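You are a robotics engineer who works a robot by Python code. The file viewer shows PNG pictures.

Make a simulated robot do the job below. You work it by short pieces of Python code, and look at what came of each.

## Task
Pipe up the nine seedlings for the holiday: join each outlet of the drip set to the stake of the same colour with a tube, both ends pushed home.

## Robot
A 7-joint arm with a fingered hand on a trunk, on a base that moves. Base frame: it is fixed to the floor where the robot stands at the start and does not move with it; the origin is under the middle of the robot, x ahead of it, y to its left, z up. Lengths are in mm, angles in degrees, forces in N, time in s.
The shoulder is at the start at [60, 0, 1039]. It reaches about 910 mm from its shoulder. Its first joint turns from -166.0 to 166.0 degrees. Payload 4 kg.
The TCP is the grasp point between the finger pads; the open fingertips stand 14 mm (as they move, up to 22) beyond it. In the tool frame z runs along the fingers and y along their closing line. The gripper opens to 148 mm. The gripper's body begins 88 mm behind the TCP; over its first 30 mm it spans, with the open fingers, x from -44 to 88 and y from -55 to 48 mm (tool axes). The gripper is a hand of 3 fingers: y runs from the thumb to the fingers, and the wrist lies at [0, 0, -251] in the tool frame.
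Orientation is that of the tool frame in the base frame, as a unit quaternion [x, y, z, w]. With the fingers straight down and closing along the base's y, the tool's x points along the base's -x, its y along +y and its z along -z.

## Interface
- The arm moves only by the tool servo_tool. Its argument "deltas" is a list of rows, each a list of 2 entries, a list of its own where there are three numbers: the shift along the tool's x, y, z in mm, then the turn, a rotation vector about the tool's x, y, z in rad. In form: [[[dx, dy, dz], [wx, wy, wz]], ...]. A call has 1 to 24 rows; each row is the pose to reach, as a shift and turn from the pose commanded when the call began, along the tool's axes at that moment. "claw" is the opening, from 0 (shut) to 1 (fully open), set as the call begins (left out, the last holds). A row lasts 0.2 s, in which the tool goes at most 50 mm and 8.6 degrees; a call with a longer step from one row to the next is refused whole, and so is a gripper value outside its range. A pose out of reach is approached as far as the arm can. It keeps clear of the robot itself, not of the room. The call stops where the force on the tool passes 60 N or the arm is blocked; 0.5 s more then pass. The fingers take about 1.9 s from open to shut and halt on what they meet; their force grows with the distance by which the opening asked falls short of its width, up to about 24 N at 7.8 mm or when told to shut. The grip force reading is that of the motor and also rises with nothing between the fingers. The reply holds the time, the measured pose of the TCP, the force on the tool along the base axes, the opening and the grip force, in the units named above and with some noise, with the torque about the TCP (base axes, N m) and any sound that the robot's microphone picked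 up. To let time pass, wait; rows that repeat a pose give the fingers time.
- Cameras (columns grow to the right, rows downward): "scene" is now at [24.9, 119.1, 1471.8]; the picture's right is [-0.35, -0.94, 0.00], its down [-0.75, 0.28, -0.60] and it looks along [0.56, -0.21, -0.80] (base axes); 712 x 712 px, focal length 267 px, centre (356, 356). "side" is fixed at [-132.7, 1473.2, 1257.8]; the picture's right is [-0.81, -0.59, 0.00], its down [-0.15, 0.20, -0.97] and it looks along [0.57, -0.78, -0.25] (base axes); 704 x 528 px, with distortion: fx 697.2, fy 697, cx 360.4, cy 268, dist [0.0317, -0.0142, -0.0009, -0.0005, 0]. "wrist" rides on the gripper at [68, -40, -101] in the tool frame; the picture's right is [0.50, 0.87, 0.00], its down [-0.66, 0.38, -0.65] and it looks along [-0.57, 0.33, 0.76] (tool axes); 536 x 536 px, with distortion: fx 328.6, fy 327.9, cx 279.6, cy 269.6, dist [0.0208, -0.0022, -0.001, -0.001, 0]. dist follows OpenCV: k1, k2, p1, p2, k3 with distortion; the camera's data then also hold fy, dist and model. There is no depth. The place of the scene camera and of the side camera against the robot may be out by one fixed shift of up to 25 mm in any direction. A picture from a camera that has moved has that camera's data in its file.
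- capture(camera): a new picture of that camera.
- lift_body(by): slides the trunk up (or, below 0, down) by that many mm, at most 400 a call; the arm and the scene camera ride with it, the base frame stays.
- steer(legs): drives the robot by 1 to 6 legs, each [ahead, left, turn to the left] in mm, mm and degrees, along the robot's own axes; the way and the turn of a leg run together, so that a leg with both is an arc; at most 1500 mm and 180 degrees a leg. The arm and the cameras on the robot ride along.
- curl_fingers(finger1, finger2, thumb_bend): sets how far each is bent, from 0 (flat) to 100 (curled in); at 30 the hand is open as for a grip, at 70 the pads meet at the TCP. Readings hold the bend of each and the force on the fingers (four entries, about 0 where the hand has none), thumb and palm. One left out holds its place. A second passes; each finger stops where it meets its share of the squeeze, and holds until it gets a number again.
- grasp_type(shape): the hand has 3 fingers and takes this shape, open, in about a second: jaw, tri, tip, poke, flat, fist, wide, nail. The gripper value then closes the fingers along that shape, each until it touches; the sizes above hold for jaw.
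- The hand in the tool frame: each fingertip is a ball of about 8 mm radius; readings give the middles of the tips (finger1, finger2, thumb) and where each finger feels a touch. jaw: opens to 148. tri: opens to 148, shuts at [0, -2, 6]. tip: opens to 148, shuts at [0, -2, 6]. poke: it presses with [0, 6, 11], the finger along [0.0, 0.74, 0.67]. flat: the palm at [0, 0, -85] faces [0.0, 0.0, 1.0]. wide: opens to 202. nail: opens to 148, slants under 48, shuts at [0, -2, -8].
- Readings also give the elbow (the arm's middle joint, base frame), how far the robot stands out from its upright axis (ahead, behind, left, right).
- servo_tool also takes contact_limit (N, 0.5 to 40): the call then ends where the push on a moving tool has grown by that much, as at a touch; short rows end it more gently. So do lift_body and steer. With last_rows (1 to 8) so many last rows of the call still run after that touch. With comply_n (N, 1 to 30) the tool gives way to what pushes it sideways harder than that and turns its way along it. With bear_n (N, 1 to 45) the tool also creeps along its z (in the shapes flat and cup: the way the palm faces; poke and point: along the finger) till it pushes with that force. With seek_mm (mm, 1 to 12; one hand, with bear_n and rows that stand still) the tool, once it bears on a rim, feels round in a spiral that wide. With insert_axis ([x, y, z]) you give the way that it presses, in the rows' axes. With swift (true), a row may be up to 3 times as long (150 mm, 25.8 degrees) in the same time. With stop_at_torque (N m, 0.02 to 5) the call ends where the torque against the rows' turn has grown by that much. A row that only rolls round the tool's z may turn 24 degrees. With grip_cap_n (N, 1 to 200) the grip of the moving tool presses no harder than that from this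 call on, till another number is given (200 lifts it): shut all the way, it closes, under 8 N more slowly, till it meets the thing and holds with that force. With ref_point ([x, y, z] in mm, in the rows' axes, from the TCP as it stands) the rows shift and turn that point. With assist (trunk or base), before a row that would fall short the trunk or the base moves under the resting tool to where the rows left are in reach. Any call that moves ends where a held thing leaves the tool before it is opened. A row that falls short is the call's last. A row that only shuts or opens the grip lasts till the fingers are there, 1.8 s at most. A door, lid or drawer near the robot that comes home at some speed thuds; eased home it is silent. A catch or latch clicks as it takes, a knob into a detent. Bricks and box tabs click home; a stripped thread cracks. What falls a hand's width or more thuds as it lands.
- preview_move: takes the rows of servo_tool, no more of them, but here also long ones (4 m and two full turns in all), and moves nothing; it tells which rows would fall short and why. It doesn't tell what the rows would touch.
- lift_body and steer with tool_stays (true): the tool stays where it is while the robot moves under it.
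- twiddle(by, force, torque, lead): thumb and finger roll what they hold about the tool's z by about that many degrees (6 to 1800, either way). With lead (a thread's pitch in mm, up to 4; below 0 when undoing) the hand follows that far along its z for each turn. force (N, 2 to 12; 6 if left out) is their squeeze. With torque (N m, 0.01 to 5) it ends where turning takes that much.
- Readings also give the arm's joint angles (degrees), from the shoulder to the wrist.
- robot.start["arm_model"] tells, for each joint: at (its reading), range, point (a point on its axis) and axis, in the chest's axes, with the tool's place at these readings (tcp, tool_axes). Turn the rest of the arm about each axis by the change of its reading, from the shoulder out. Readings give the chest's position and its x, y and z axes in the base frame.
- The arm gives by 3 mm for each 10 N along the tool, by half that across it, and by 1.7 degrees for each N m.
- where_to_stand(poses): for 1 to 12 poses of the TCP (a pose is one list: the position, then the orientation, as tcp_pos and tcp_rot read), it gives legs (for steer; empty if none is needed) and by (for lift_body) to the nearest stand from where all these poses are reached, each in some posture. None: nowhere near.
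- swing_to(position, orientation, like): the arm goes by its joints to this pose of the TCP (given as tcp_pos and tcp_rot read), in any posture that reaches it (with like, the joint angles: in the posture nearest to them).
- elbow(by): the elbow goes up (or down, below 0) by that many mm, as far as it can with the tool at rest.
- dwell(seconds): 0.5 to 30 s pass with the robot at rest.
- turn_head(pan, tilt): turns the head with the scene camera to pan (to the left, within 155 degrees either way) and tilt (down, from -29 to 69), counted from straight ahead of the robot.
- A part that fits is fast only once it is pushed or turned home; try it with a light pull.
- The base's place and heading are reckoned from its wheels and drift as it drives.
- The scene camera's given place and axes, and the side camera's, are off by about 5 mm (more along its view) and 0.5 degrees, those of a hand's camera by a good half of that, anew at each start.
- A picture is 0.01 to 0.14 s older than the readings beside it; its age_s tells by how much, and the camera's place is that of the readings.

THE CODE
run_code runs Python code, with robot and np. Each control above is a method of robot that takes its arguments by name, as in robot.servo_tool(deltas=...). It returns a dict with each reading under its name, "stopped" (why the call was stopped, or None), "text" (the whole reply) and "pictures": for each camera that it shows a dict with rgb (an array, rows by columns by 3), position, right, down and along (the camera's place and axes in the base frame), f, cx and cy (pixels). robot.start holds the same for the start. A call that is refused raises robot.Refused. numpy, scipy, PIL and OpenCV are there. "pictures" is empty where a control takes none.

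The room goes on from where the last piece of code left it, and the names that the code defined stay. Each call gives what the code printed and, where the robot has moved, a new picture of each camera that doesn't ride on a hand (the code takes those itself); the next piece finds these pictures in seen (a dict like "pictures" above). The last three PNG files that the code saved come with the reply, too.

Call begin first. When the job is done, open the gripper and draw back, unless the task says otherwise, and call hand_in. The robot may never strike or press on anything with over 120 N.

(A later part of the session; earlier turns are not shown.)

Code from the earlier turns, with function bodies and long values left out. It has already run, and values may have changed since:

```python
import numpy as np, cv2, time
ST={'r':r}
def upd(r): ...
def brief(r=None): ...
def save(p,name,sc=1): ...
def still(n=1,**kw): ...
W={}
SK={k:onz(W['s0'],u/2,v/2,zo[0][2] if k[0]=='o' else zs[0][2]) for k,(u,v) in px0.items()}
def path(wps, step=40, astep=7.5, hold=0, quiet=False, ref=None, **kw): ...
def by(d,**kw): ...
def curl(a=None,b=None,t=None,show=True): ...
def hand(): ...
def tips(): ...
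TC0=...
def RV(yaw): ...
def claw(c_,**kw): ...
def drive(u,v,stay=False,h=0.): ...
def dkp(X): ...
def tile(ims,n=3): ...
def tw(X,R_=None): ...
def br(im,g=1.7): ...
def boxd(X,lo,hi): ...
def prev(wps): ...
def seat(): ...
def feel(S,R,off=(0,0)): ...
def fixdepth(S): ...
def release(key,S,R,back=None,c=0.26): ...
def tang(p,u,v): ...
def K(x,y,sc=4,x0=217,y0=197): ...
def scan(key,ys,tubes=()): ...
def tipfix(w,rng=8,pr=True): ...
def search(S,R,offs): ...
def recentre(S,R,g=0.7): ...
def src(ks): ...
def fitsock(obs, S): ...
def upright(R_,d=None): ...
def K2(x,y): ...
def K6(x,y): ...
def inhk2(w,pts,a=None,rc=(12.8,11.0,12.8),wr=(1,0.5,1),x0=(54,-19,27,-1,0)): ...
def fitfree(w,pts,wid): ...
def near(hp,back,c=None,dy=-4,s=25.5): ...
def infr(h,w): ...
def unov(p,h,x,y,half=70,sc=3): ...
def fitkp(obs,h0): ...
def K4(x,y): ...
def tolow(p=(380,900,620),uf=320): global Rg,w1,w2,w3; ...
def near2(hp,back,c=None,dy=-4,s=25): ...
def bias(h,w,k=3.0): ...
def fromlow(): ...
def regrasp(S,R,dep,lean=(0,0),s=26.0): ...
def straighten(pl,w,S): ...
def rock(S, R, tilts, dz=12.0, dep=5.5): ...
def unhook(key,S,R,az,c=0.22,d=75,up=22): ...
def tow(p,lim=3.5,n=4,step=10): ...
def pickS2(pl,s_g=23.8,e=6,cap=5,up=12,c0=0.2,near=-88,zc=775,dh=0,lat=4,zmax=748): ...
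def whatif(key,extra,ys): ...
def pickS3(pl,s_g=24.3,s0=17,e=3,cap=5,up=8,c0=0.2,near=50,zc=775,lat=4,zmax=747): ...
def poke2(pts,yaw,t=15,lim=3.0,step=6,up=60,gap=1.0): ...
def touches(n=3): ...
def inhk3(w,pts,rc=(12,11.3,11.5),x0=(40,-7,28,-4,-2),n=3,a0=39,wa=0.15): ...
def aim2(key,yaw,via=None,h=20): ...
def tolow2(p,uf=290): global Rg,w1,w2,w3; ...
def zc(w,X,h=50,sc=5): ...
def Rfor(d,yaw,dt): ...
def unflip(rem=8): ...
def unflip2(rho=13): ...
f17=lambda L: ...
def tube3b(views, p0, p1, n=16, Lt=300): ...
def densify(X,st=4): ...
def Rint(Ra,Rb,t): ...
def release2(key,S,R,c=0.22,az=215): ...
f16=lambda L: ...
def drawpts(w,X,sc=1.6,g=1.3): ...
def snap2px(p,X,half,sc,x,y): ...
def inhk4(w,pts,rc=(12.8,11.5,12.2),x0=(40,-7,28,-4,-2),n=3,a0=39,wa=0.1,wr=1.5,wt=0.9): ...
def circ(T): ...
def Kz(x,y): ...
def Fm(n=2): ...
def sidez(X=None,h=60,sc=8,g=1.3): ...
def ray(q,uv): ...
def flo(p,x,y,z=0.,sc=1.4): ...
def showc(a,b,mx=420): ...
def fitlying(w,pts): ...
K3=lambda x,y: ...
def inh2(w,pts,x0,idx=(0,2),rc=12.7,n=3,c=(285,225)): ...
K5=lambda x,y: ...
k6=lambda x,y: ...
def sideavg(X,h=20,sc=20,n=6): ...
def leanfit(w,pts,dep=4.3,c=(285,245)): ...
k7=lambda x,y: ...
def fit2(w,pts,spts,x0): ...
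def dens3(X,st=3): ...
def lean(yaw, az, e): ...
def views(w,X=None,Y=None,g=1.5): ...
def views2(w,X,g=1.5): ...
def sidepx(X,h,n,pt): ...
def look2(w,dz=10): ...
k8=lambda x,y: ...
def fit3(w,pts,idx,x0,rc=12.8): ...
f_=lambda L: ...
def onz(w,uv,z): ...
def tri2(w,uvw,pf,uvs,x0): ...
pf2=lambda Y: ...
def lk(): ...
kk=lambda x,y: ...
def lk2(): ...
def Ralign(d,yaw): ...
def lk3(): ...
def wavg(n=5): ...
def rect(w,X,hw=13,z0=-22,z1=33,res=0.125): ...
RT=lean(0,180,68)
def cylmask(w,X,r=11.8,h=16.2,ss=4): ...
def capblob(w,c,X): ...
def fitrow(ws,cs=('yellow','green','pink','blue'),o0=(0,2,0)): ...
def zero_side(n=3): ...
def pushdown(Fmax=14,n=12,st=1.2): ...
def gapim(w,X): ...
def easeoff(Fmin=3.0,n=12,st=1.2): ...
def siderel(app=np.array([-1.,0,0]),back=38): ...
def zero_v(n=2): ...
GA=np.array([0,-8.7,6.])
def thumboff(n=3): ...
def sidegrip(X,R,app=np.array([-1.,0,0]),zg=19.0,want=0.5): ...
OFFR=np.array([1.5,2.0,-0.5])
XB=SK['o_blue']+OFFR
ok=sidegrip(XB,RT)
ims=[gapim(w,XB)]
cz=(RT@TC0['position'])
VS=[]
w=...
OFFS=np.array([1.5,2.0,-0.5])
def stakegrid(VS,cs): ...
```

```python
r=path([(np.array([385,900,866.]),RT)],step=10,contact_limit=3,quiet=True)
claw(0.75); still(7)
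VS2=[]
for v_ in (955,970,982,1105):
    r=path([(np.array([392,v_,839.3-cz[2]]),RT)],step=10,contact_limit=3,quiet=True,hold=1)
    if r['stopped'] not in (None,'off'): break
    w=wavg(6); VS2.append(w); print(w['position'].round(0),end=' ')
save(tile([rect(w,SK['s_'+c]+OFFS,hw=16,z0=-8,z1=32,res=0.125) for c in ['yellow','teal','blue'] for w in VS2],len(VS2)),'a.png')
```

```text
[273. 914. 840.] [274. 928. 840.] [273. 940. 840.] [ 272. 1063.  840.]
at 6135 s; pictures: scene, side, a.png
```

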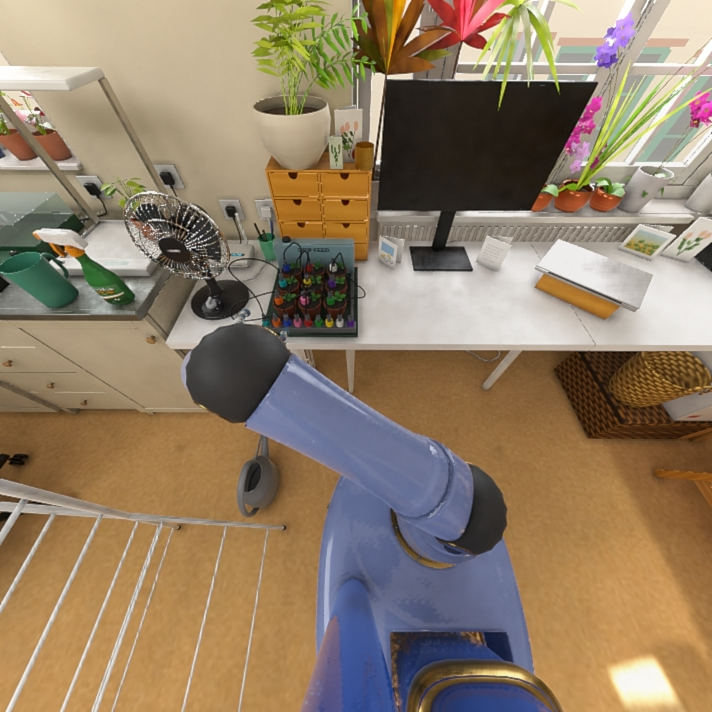

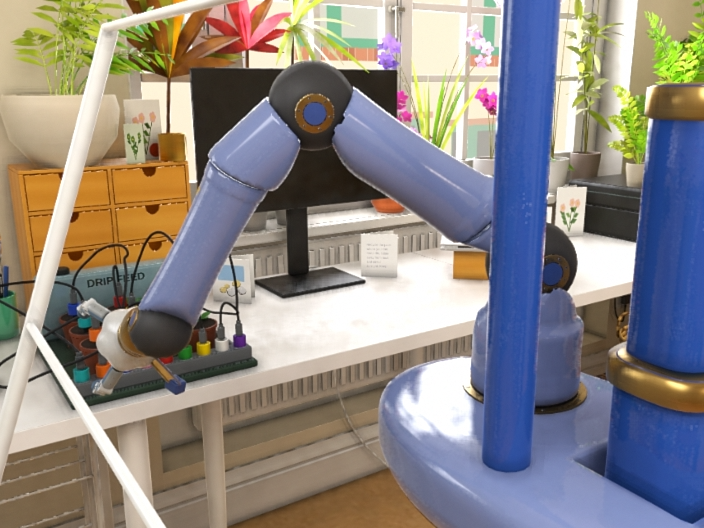

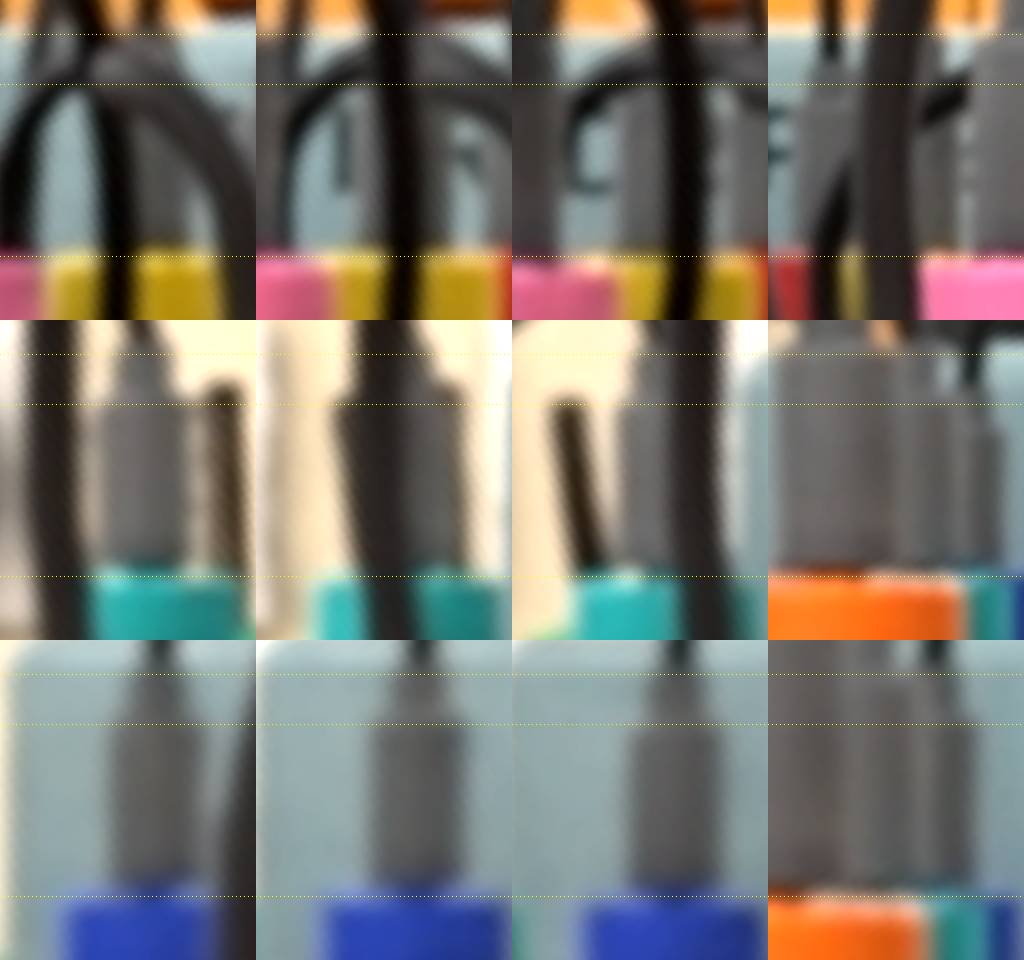

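```python
r=path([(np.array([392,960,860.]),RT)],step=12,contact_limit=3,quiet=True)
claw(0.12); still(8); curl(69.5,69.5,61.5,show=False)
XW=SK['o_white']+OFFR
r=path([(XW+[-95,0,30],RT),(XW+[-42,0,22],RT)],ref=GA,step=8,contact_limit=2.5,hold=2)
w=wavg(3); W['t6']=w
save(drawpts(w,[SK['o_'+c]+OFFR+[0,0,z] for c in ('purple','white','yellow','green') for z in (0,29)],1.6,1.4),'a.png')
save(tile([gapim(w,SK['o_'+c]+OFFR) for c in ('yellow','white','purple')],3),'b.png',1.2)
```

```text
t 6151.5 pos [453.95 896.92 819.14] F [0.2  0.76 0.5 ] w 15.7 gf 0.1 q [-54, 49, -19, 127, -144, 55, 99] stop None
at 6152 s; pictures: scene, side, a.png, b.png
```

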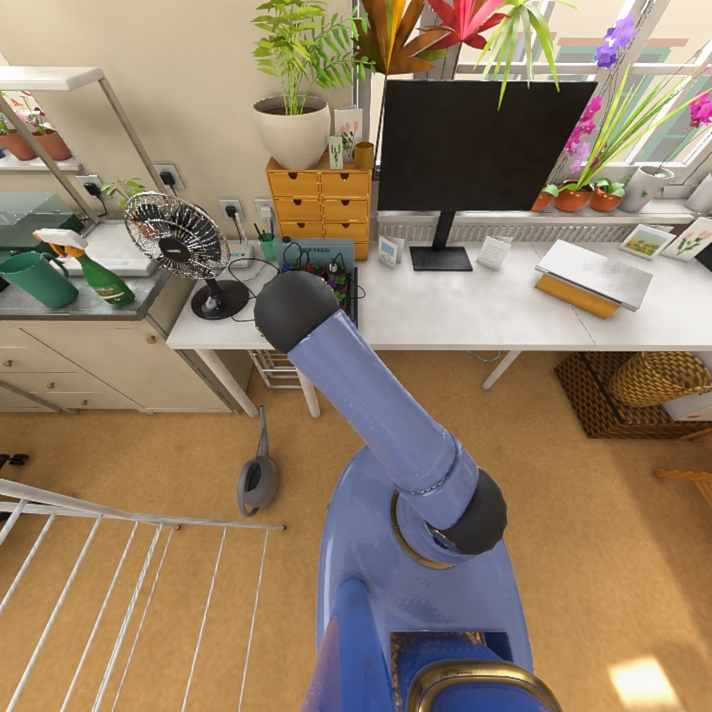

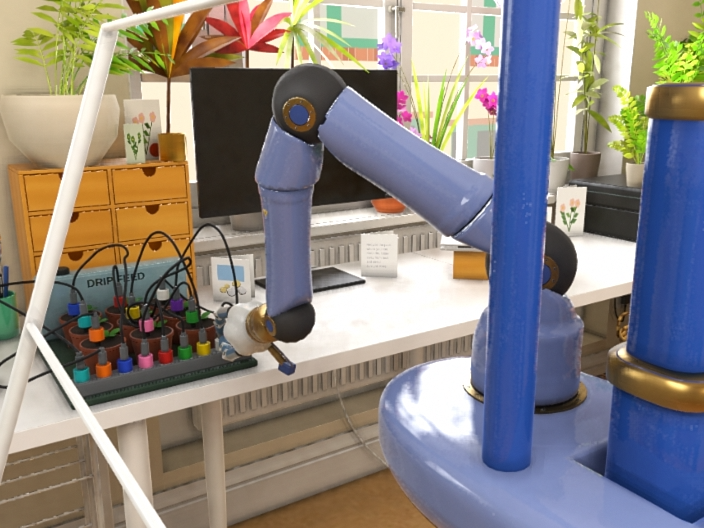

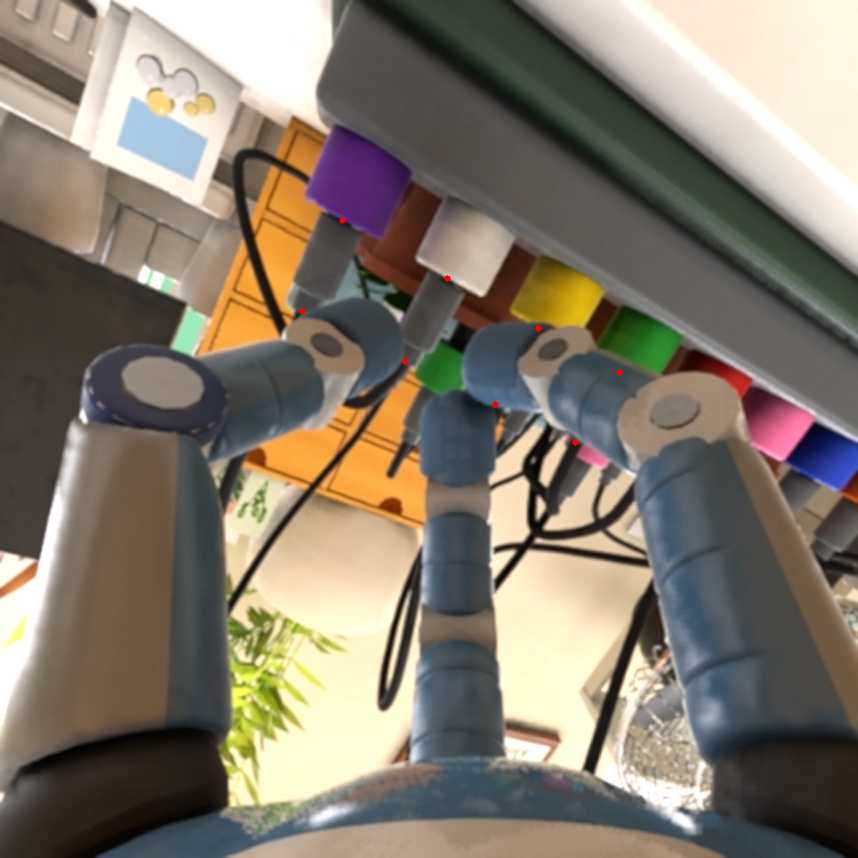

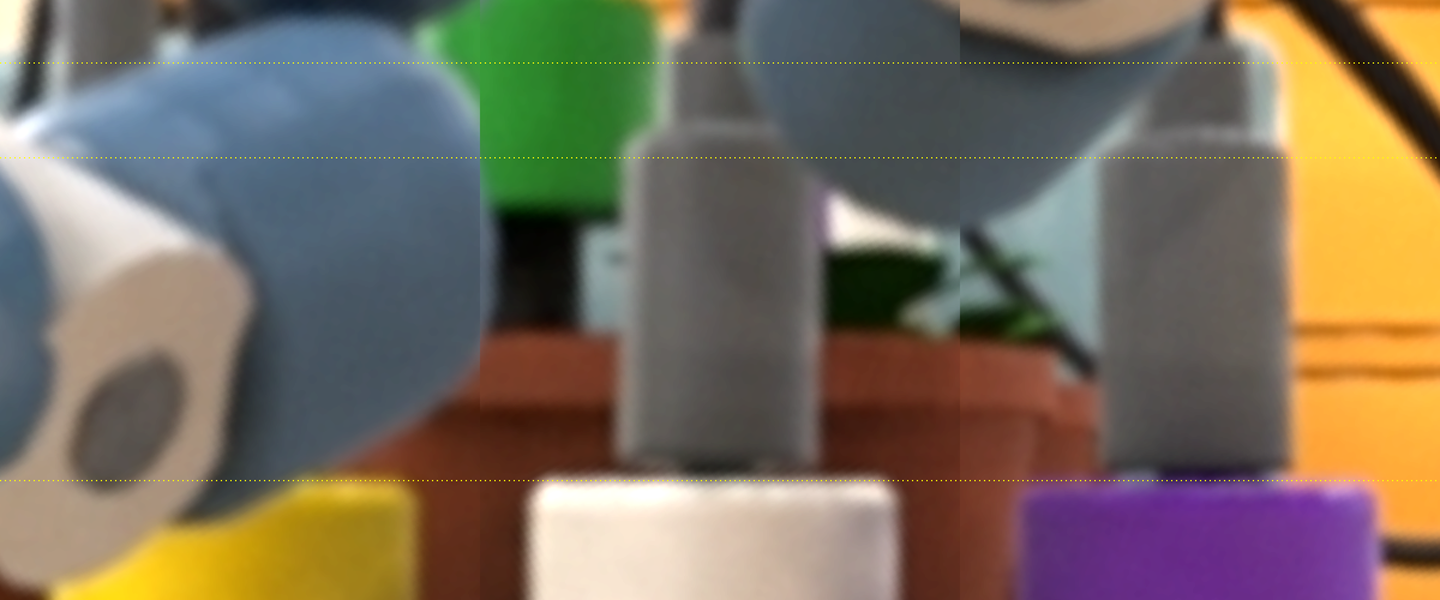

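```python
ok=sidegrip(XW,RT,zg=19.3); print(ok)
if ok:
    curl(None,None,69.0); zero_v(2); w=wavg(2); ims=[gapim(w,XW)]
    pushdown(14.5); w=wavg(2); ims.append(gapim(w,XW))
    siderel(); w=wavg(3); ims.append(gapim(w,XW)); save(tile(ims,3),'a.png',1.3)
```

```text
at [0.9 1.1 1.7]
  tips [[8.7, 4.9, 5.5], [-8.4, 5.0, 6.2], [0.6, -21.4, 3.9]] ff [2.0, 0.1, 0.0, 0.0, 1.6, 0.0] gf 1.9 touch [[7.7, -1.6, 6.1], None, [-0.1, -13.6, 3.7]] F [-0.39  0.59  0.  ]
thumb off [-0.7  7.7 -0. ] move -1.1
F [0.73 0.67 0.2 ]
  tips [[6.9, 5.1, 7.2], [-7.7, 4.0, 6.1], [-0.3, -20.2, 9.2]] ff [3.4, 0.1, 0.0, 0.0, 4.0, 0.0] gf 3.3 touch [[4.8, 0.2, 6.5], None, [-0.2, -14.3, 8.1]] F [-0.11 -0.94  0.5 ]
F [-0.6  -0.83  0.15]
  tips [[6.9, 5.1, 7.2], [-7.7, 4.0, 6.1], [-0.3, -20.2, 9.2]] ff [3.4, 0.0, 0.0, 0.0, 3.8, 0.0] gf 3.4 touch [[4.2, -0.5, 6.6], None, [-0.2, -14.0, 7.7]] F [-0.27 -0.13  0.2 ]
False
at 6162 s; pictures: scene, side
```

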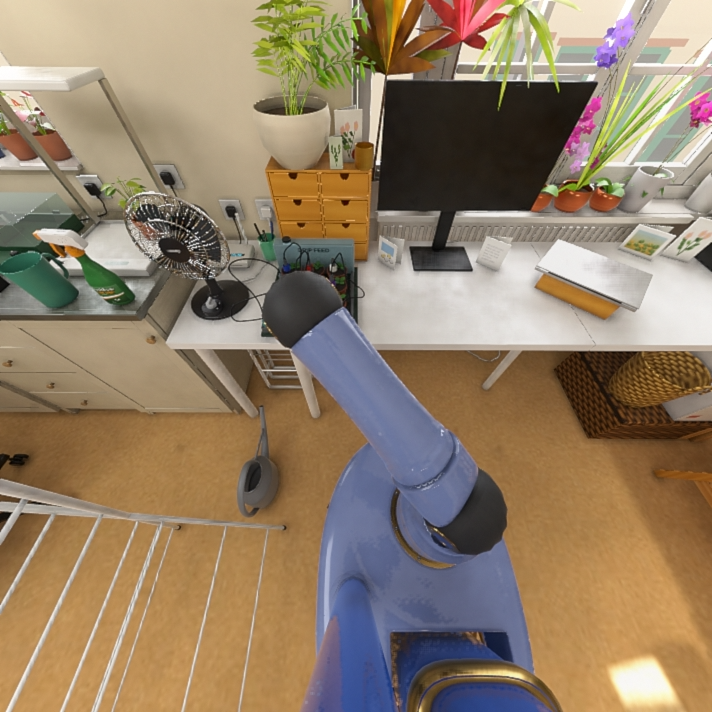

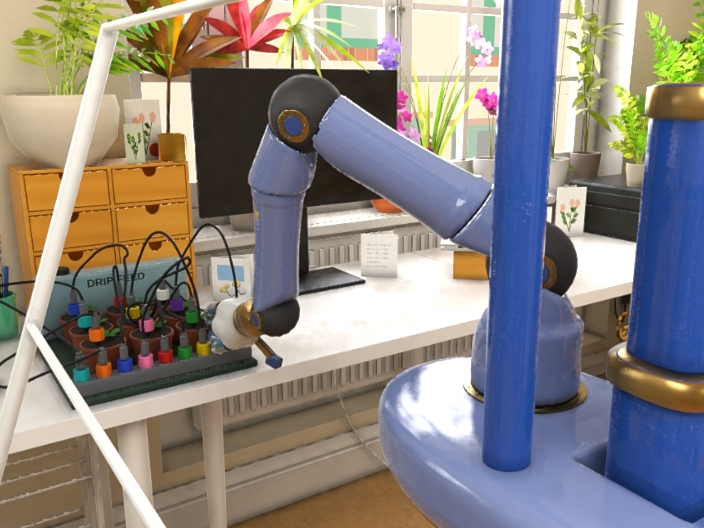

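```python
curl(71,71,69.3); zero_v(2); w=wavg(2); ims=[gapim(w,XW)]
pushdown(14.5,n=13); w=wavg(2); ims.append(gapim(w,XW))
siderel(); w=wavg(3); ims.append(gapim(w,XW)); save(tile(ims,3),'a.png',1.3)
```

```text
tips [[8.0, 7.2, 6.7], [-5.6, 6.1, 5.7], [0.7, -15.8, 8.2]] ff [5.0, 5.0, 0.0, 0.0, 12.2, 0.0] gf 10.7 touch [[5.8, 2.0, 6.9], [-5.4, 1.1, 4.8], [0.8, -10.3, 7.8]] F [-0.41 -3.61  1.3 ]
F [-0.57 -2.8   1.45]
[(1.2, -0.2, [-0.4, -1.4, 3.7]), (2.4, -0.3, [0.1, -1.2, 6.6]), (3.6, -1.1, [-0.5, -3.2, 9.9]), (4.8, -1.3, [-0.3, -4.4, 11.7]), (6.0, -1.4, [1.1, -3.6, 12.6]), (7.2, -1.6, [-0.0, -3.8, 13.0]), (8.4, -2.0, [2.0, -3.9, 15.3])]
  tips [[6.2, 8.1, 6.8], [-7.3, 5.5, 5.2], [-0.5, -14.7, 8.3]] ff [5.0, 10.6, 0.1, 0.0, 19.1, 0.1] gf 17.9 touch [[5.5, 3.1, 5.3], [-5.3, 0.6, 3.8], [1.2, -10.0, 7.9]] F [ 1.95 -3.94 15.3 ]
[14.8, 12.1, 8.6, 7.2, 4.8, 1.9]
  tips [[8.6, 5.5, 5.8], [-8.9, 5.2, 6.2], [-0.5, -24.8, 6.1]] ff [0.1, 0.0, 0.1, 0.0, 0.1, 0.0] gf 0.0 touch None F [-0.85  0.16  0.5 ]
t 6180.1 pos [456.63 900.16 821.54] F [-0.28  1.08  1.  ] w 15.4 gf 0.1 q [-54, 48, -20, 126, -143, 53, 98] stop None
at 6181 s; pictures: scene, side, a.png
```

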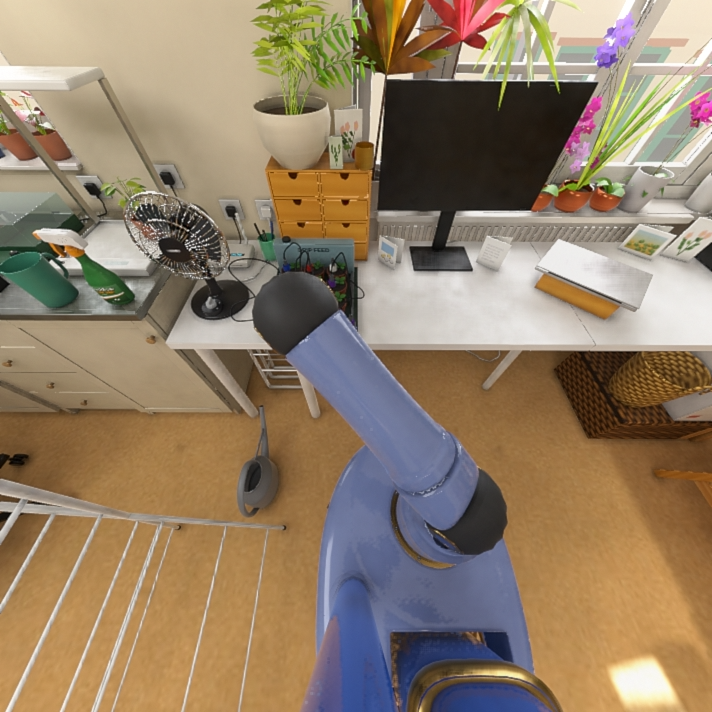

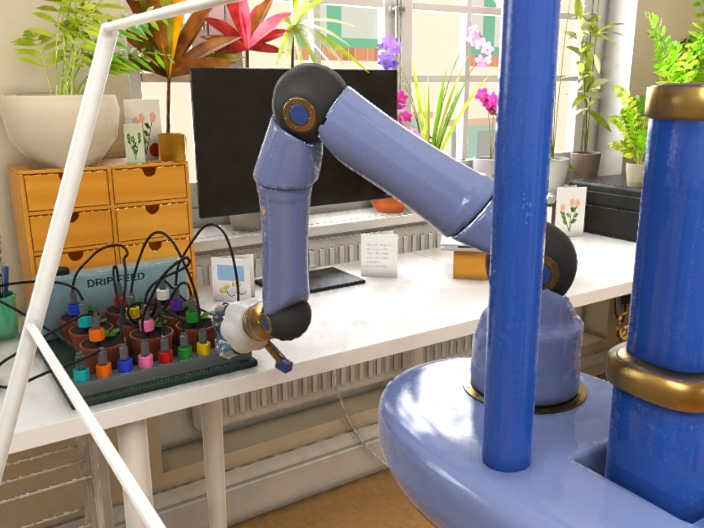

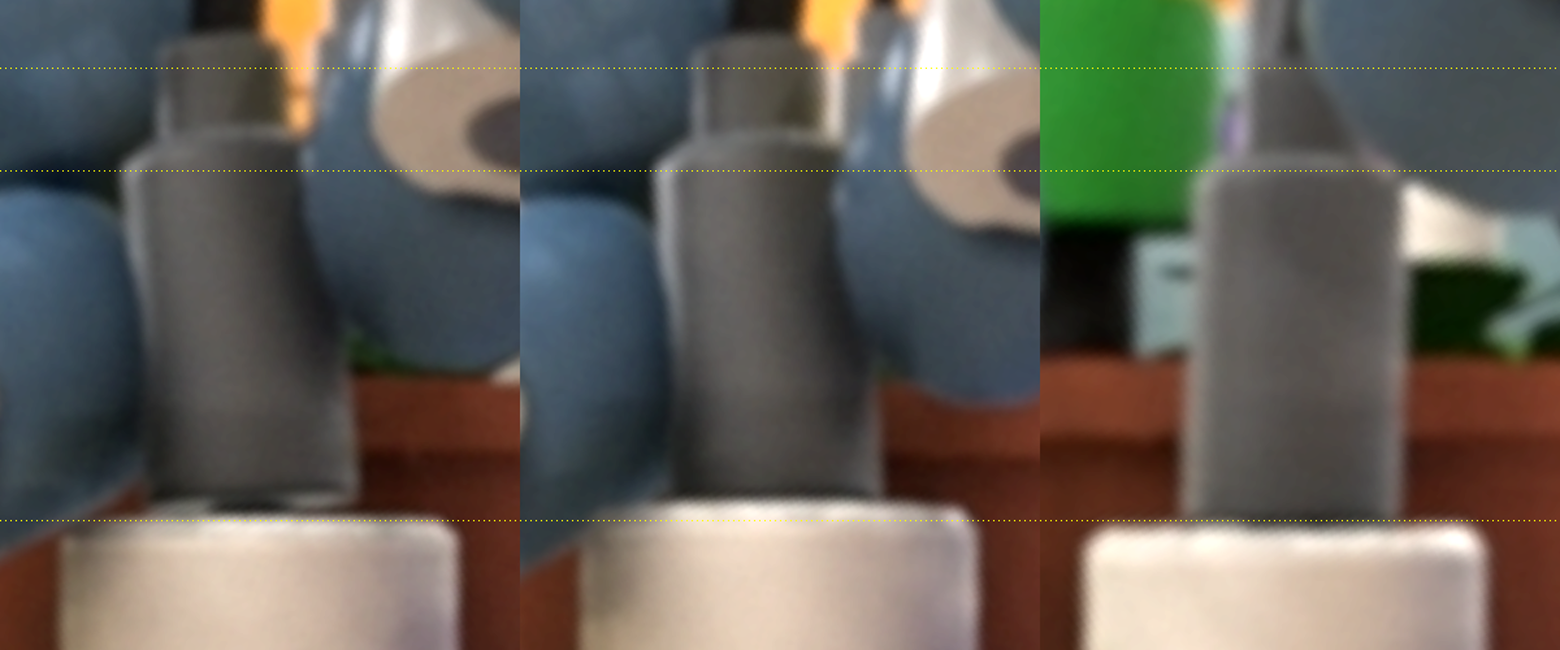

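```python
XP=SK['o_purple']+OFFR+[-0.7,0,0]
r=path([(XP+[-42,0,22],RT)],ref=GA,step=8,contact_limit=2.5,hold=2,quiet=True)
ok=sidegrip(XP,RT,zg=18.5); print(ok)
if ST['r']['finger forces'][4]>2:
    curl(71,71,69.2); zero_v(2); w=wavg(2); ims=[gapim(w,XP)]
    pushdown(14.5,n=13); w=wavg(2); ims.append(gapim(w,XP))
    siderel(); w=wavg(3); ims.append(gapim(w,XP)); save(tile(ims,3),'a.png',1.3)
```

```text
at [0.  0.5 1. ]
  tips [[9.8, 5.1, 6.0], [-8.9, 5.2, 6.2], [0.2, -20.8, 4.6]] ff [1.5, 0.0, 0.1, 0.1, 1.3, 0.0] gf 1.2 touch [[8.2, -2.2, 6.1], None, [1.0, -13.7, 4.6]] F [0.74 0.79 0.1 ]
thumb off [0.7 6.8 0.2] move -0.7
F [ 0.31  0.04 -0.35]
  tips [[6.5, 3.6, 7.4], [-7.7, 4.1, 6.1], [0.5, -19.2, 8.7]] ff [4.1, 2.0, 0.1, 0.0, 5.0, 0.1] gf 5.3 touch [[5.6, -0.5, 7.4], [-2.8, 0.2, 5.5], [0.9, -13.9, 7.5]] F [-0.43 -0.97  0.8 ]
F [-0.2  -0.76  1.25]
  tips [[6.5, 3.6, 7.4], [-6.7, 4.3, 6.6], [-0.1, -19.8, 8.8]] ff [4.2, 2.1, 0.0, 0.0, 5.0, 0.0] gf 5.8 touch [[5.2, -1.2, 7.6], [-1.7, -0.2, 5.6], [1.4, -14.5, 7.2]] F [ 0.2 -0.9  0.7]
False
  tips [[8.1, 6.8, 5.9], [-5.7, 6.2, 4.9], [-0.5, -14.8, 7.9]] ff [9.1, 8.0, 0.1, 0.1, 18.3, 0.0] gf 17.3 touch [[6.4, 1.6, 5.8], [-2.4, 2.2, 4.6], [1.4, -11.6, 7.6]] F [ 0.   -4.97  1.4 ]
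F [ 0.29 -2.74  1.2 ]
[(1.2, 0.0, [-0.1, -0.4, 0.6]), (2.4, -1.7, [0.0, 0.4, 6.3]), (3.6, -2.4, [1.4, -1.2, 9.4]), (4.8, -2.8, [1.8, -1.1, 11.3]), (6.0, -3.9, [-0.1, -2.1, 14.3]), (7.2, -4.1, [0.1, -2.4, 14.4]), (8.4, -4.4, [-0.1, -3.7, 16.9])]
  tips [[4.4, 6.4, 4.7], [-9.9, 3.8, 7.3], [0.2, -15.4, 7.9]] ff [9.0, 9.0, 0.0, 0.0, 19.8, 0.0] gf 18.4 touch [[4.4, 1.7, 6.6], [-6.1, 0.6, 6.0], [0.1, -11.3, 6.9]] F [-0.05 -3.67 16.9 ]
[12.7, 10.2, 10.2, 6.4, 4.1]
t 6206.7 pos [494.46 861.99 812.94] F [-0.04  0.31 -0.7 ] w 17.5 gf 0.6 q [-47, 52, -22, 123, -152, 53, 102] stop stopped in row 2: the held thing left the tool; the commanded pose is now the measured one 
  tips [[7.1, 6.4, 6.9], [-8.6, 4.8, 5.1], [-0.3, -25.0, 6.1]] ff [0.6, 0.2, 0.0, 0.0, 0.0, 0.0] gf 0.7 touch [[5.5, 0.4, 7.0], None, None] F [-0.79  0.74  0.2 ]
t 6210.4 pos [455.09 863.56 816.34] F [-0.17  0.36  0.8 ] w 15.7 gf 0.0 q [-50, 49, -20, 130, -150, 58, 102] stop None
at 6211 s; pictures: scene, side, a.png
```

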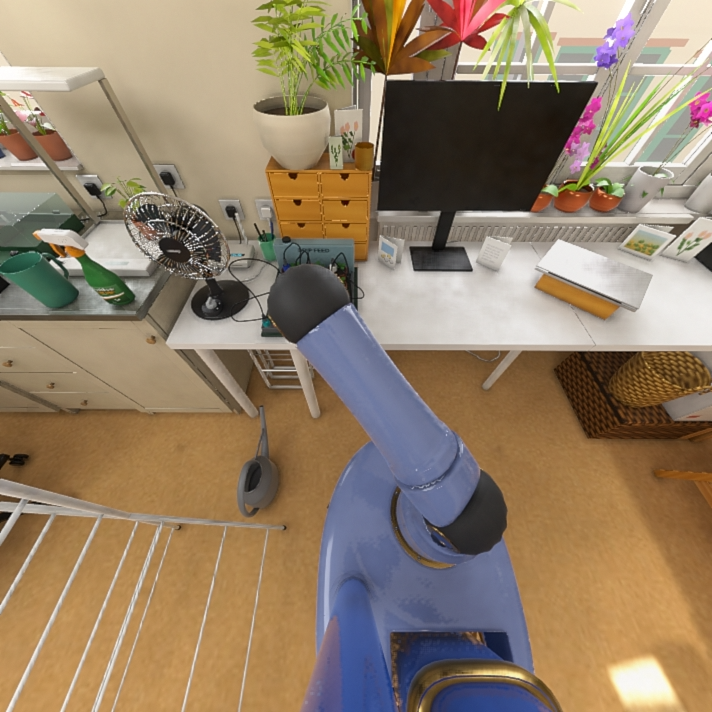

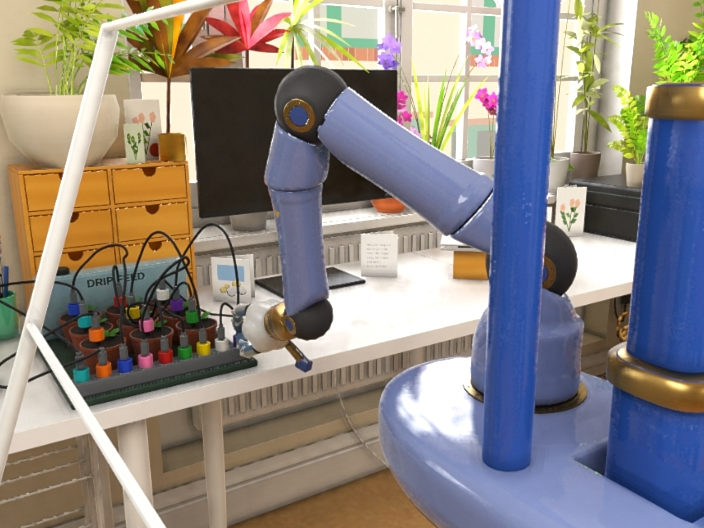

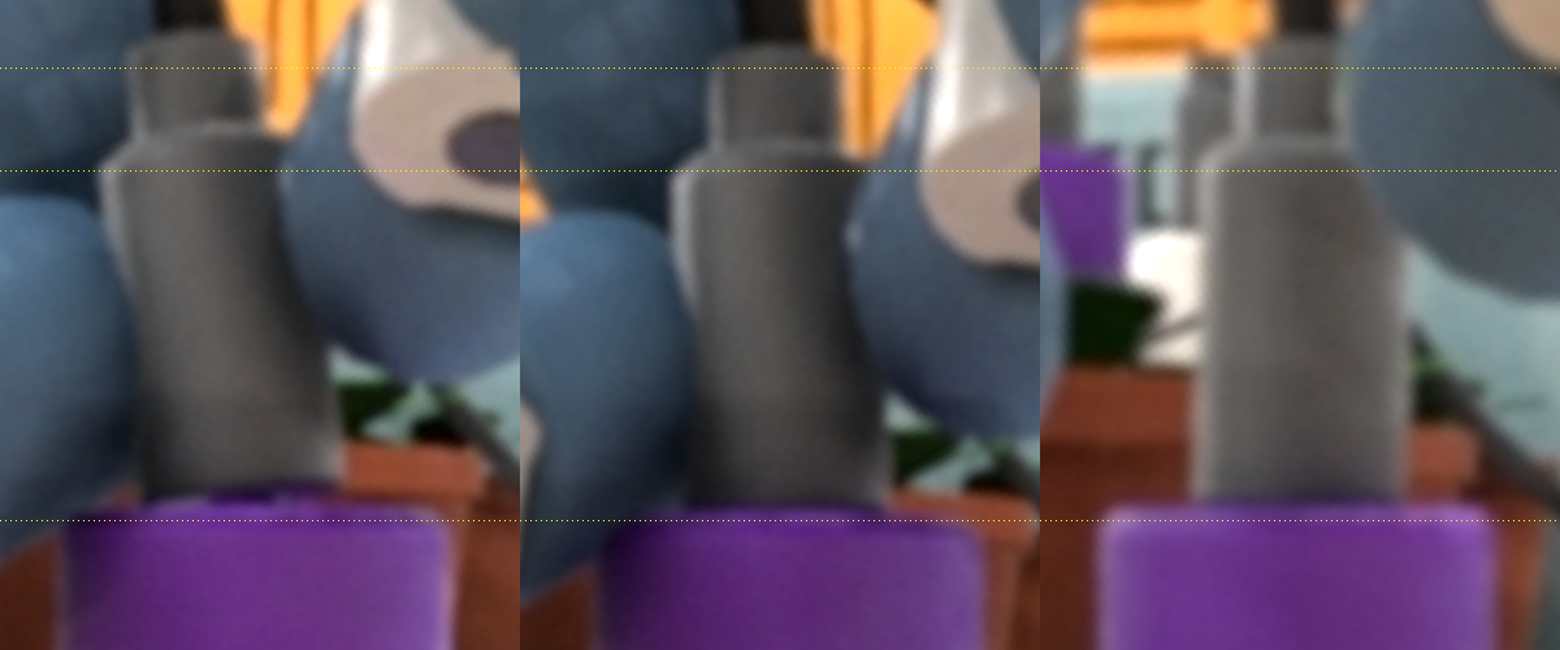

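```python
r=path([((400,850,850),RT),((420,760,930),lean(0,180,35)),((500,690,960),RV(30))],step=12,astep=4,contact_limit=3)
RR=lean(90,270,55); print(RR@TC0['position'])
if not r['stopped']:
    drive(50,640,stay=True); brief()
    XS=SK['s_purple']+OFFS; XG=SK['s_green']+OFFS
    prev([((600,700,930),lean(70,270,25)),((620,760,900),RR),(XS+[0,0,19]-RR@GA,RR)])
```

```text
t 6223.9 pos [499.42 689.89 958.84] F [0.68 0.43 0.1 ] w 15.7 gf 0.1 q [-25, 46, -47, 69, -147, -78, 40] stop None 
[  39.5  -121.97    1.9 ]
base (array([ 57.04, 641.33]), -0.8388828810360032) None
t 6228.9 pos [503.97 690.8  959.14] F [-0.79  0.51  0.2 ] w 15.7 gf 0.0 q [-59, 18, -59, 112, -162, -60, 51] stop None 
every row is in reach
fingertips at the last pose, as now bent (base frame): [[932.0, 560.0, 851.0], [936.0, 569.0, 865.0], [961.0, 551.0, 858.0]]
at 6229 s; pictures: scene, side
```

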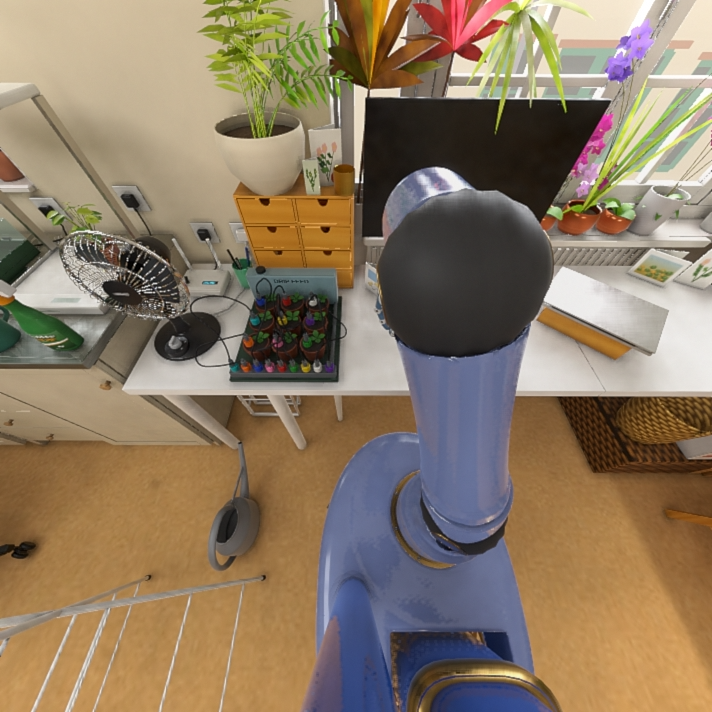

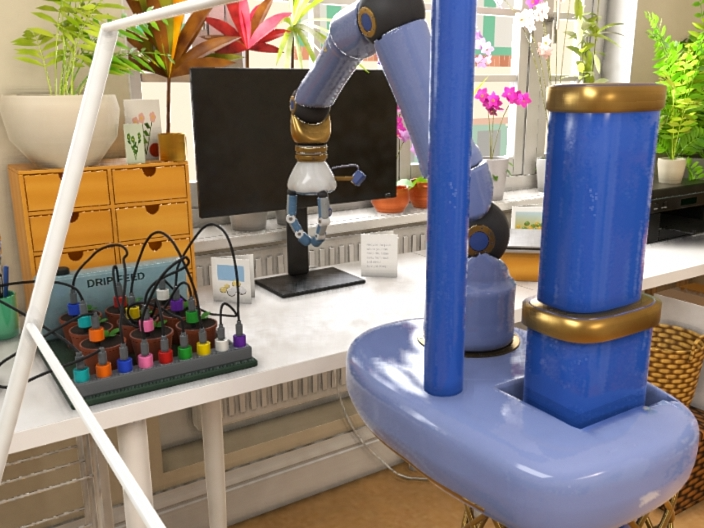

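```python
r=path([((580,680,930),lean(70,270,25)),((600,730,880),RR)],step=12,astep=4,contact_limit=3)
print('elbow',dkp(ST['r']['elbow']))
if not r['stopped']:
    r=path([((600,750,850),RR)],step=6,astep=4,contact_limit=2.5,hold=1)
w=wavg(5); W['s1']=w; print(w['position'])
save(drawpts(w,[SK['s_'+c]+OFFS+[0,0,z] for c in ('purple','white','green') for z in (0,29)],1.8,1.4),'a.png')
save(tile([rect(w,SK['s_'+c]+OFFS,hw=18,z0=-8,z1=32,res=0.1) for c in ('green','purple','white')],3),'b.png',1.3)
```

```text
t 6235.6 pos [600.87 728.38 879.24] F [ 0.26 -0.32  0.4 ] w 15.7 gf 0.2 q [-3, 46, -22, 96, -112, -82, -54] stop None 
elbow [ 381.16  636.13 1233.44]
t 6237.5 pos [601.15 747.84 848.34] F [-0.37 -0.39  0.9 ] w 15.7 gf 0.1 q [-4, 48, -20, 96, -109, -79, -56] stop None 
[642.75 627.2  852.71]
at 6238 s; pictures: scene, side, a.png, b.png
```

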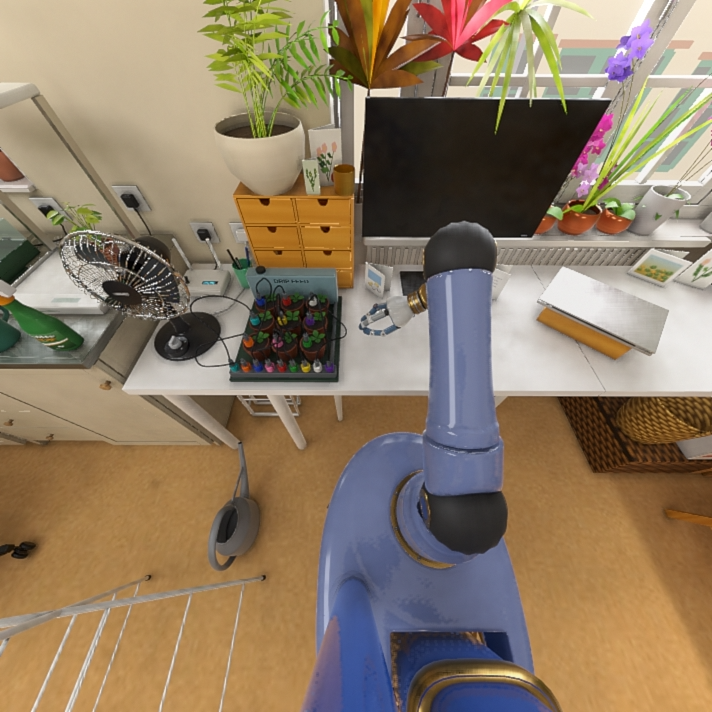

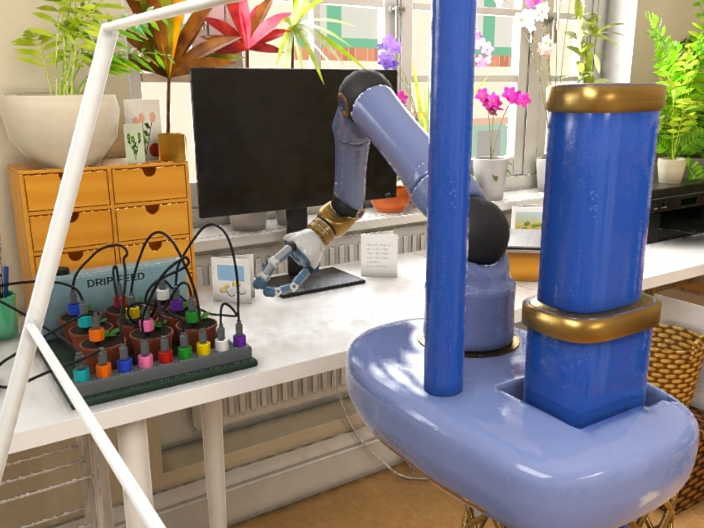

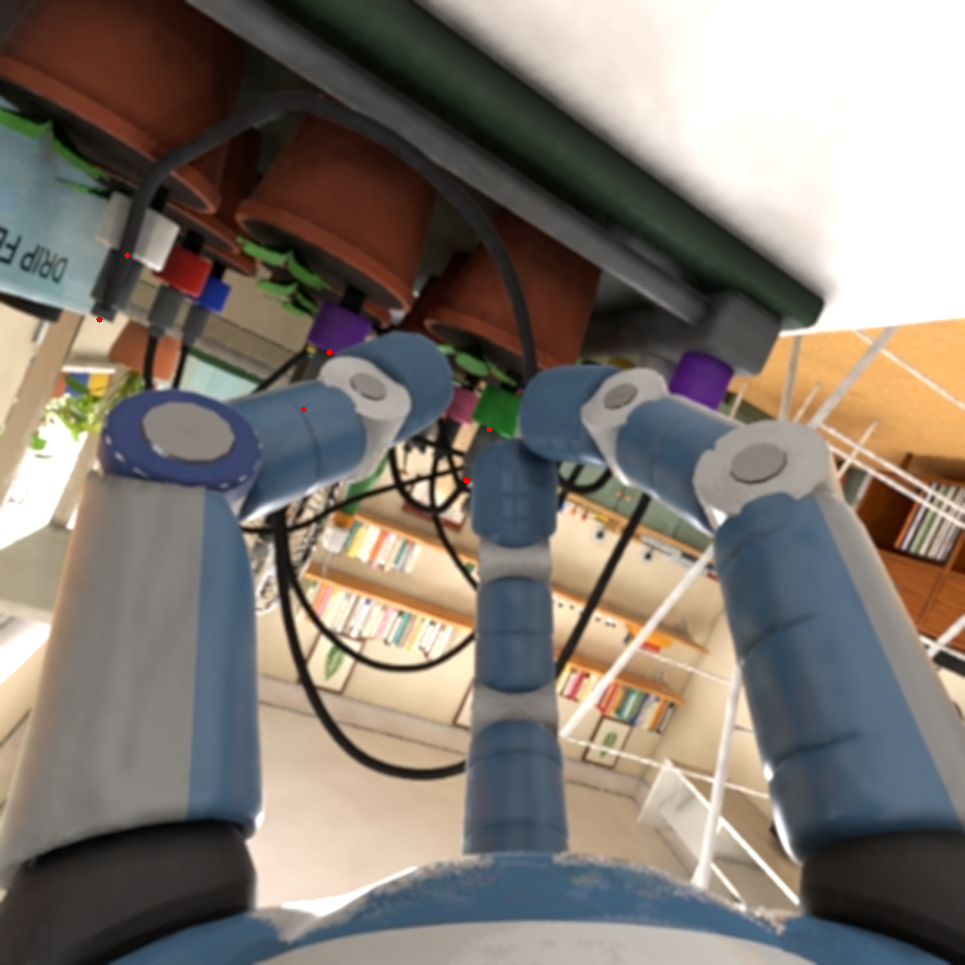

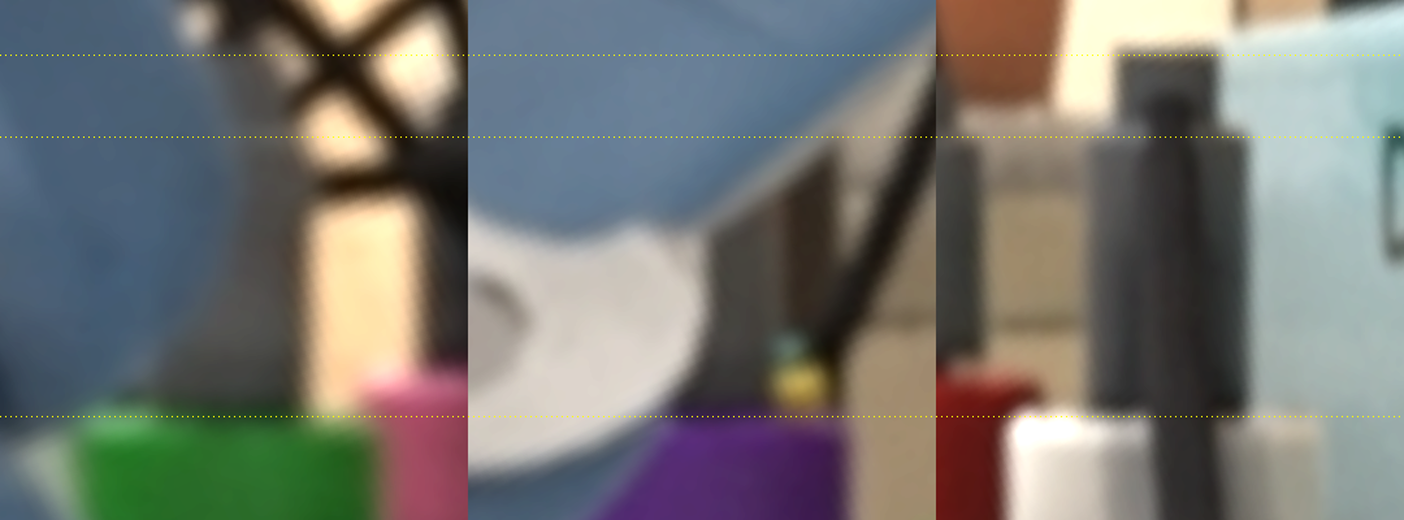

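```python
r=path([(XS+[0,-130,40],RR),(XS+[0,-50,26],RR)],ref=GA,step=6,contact_limit=2.0,hold=1)
w=wavg(4); W['s2']=w; print(w['position'])
save(drawpts(w,[SK['s_'+c]+OFFS+[0,0,z] for c in ('purple','white','green') for z in (0,29)],1.8,1.4),'a.png')
im,pf=sideavg(XS+[0,-40,40],h=65,sc=6,n=2)
save(tile([rect(w,XS,hw=18,z0=-8,z1=32,res=0.08),br(im,1.2)],2),'b.png')
```

```text
t 6244.6 pos [636.57 868.28 868.34] F [ 0.23  0.22 -0.7 ] w 15.7 gf 0.0 q [-14, 49, -16, 89, -105, -71, -44] stop None 
[679.2  746.44 871.08]
at 6245 s; pictures: scene, side, a.png, b.png
```

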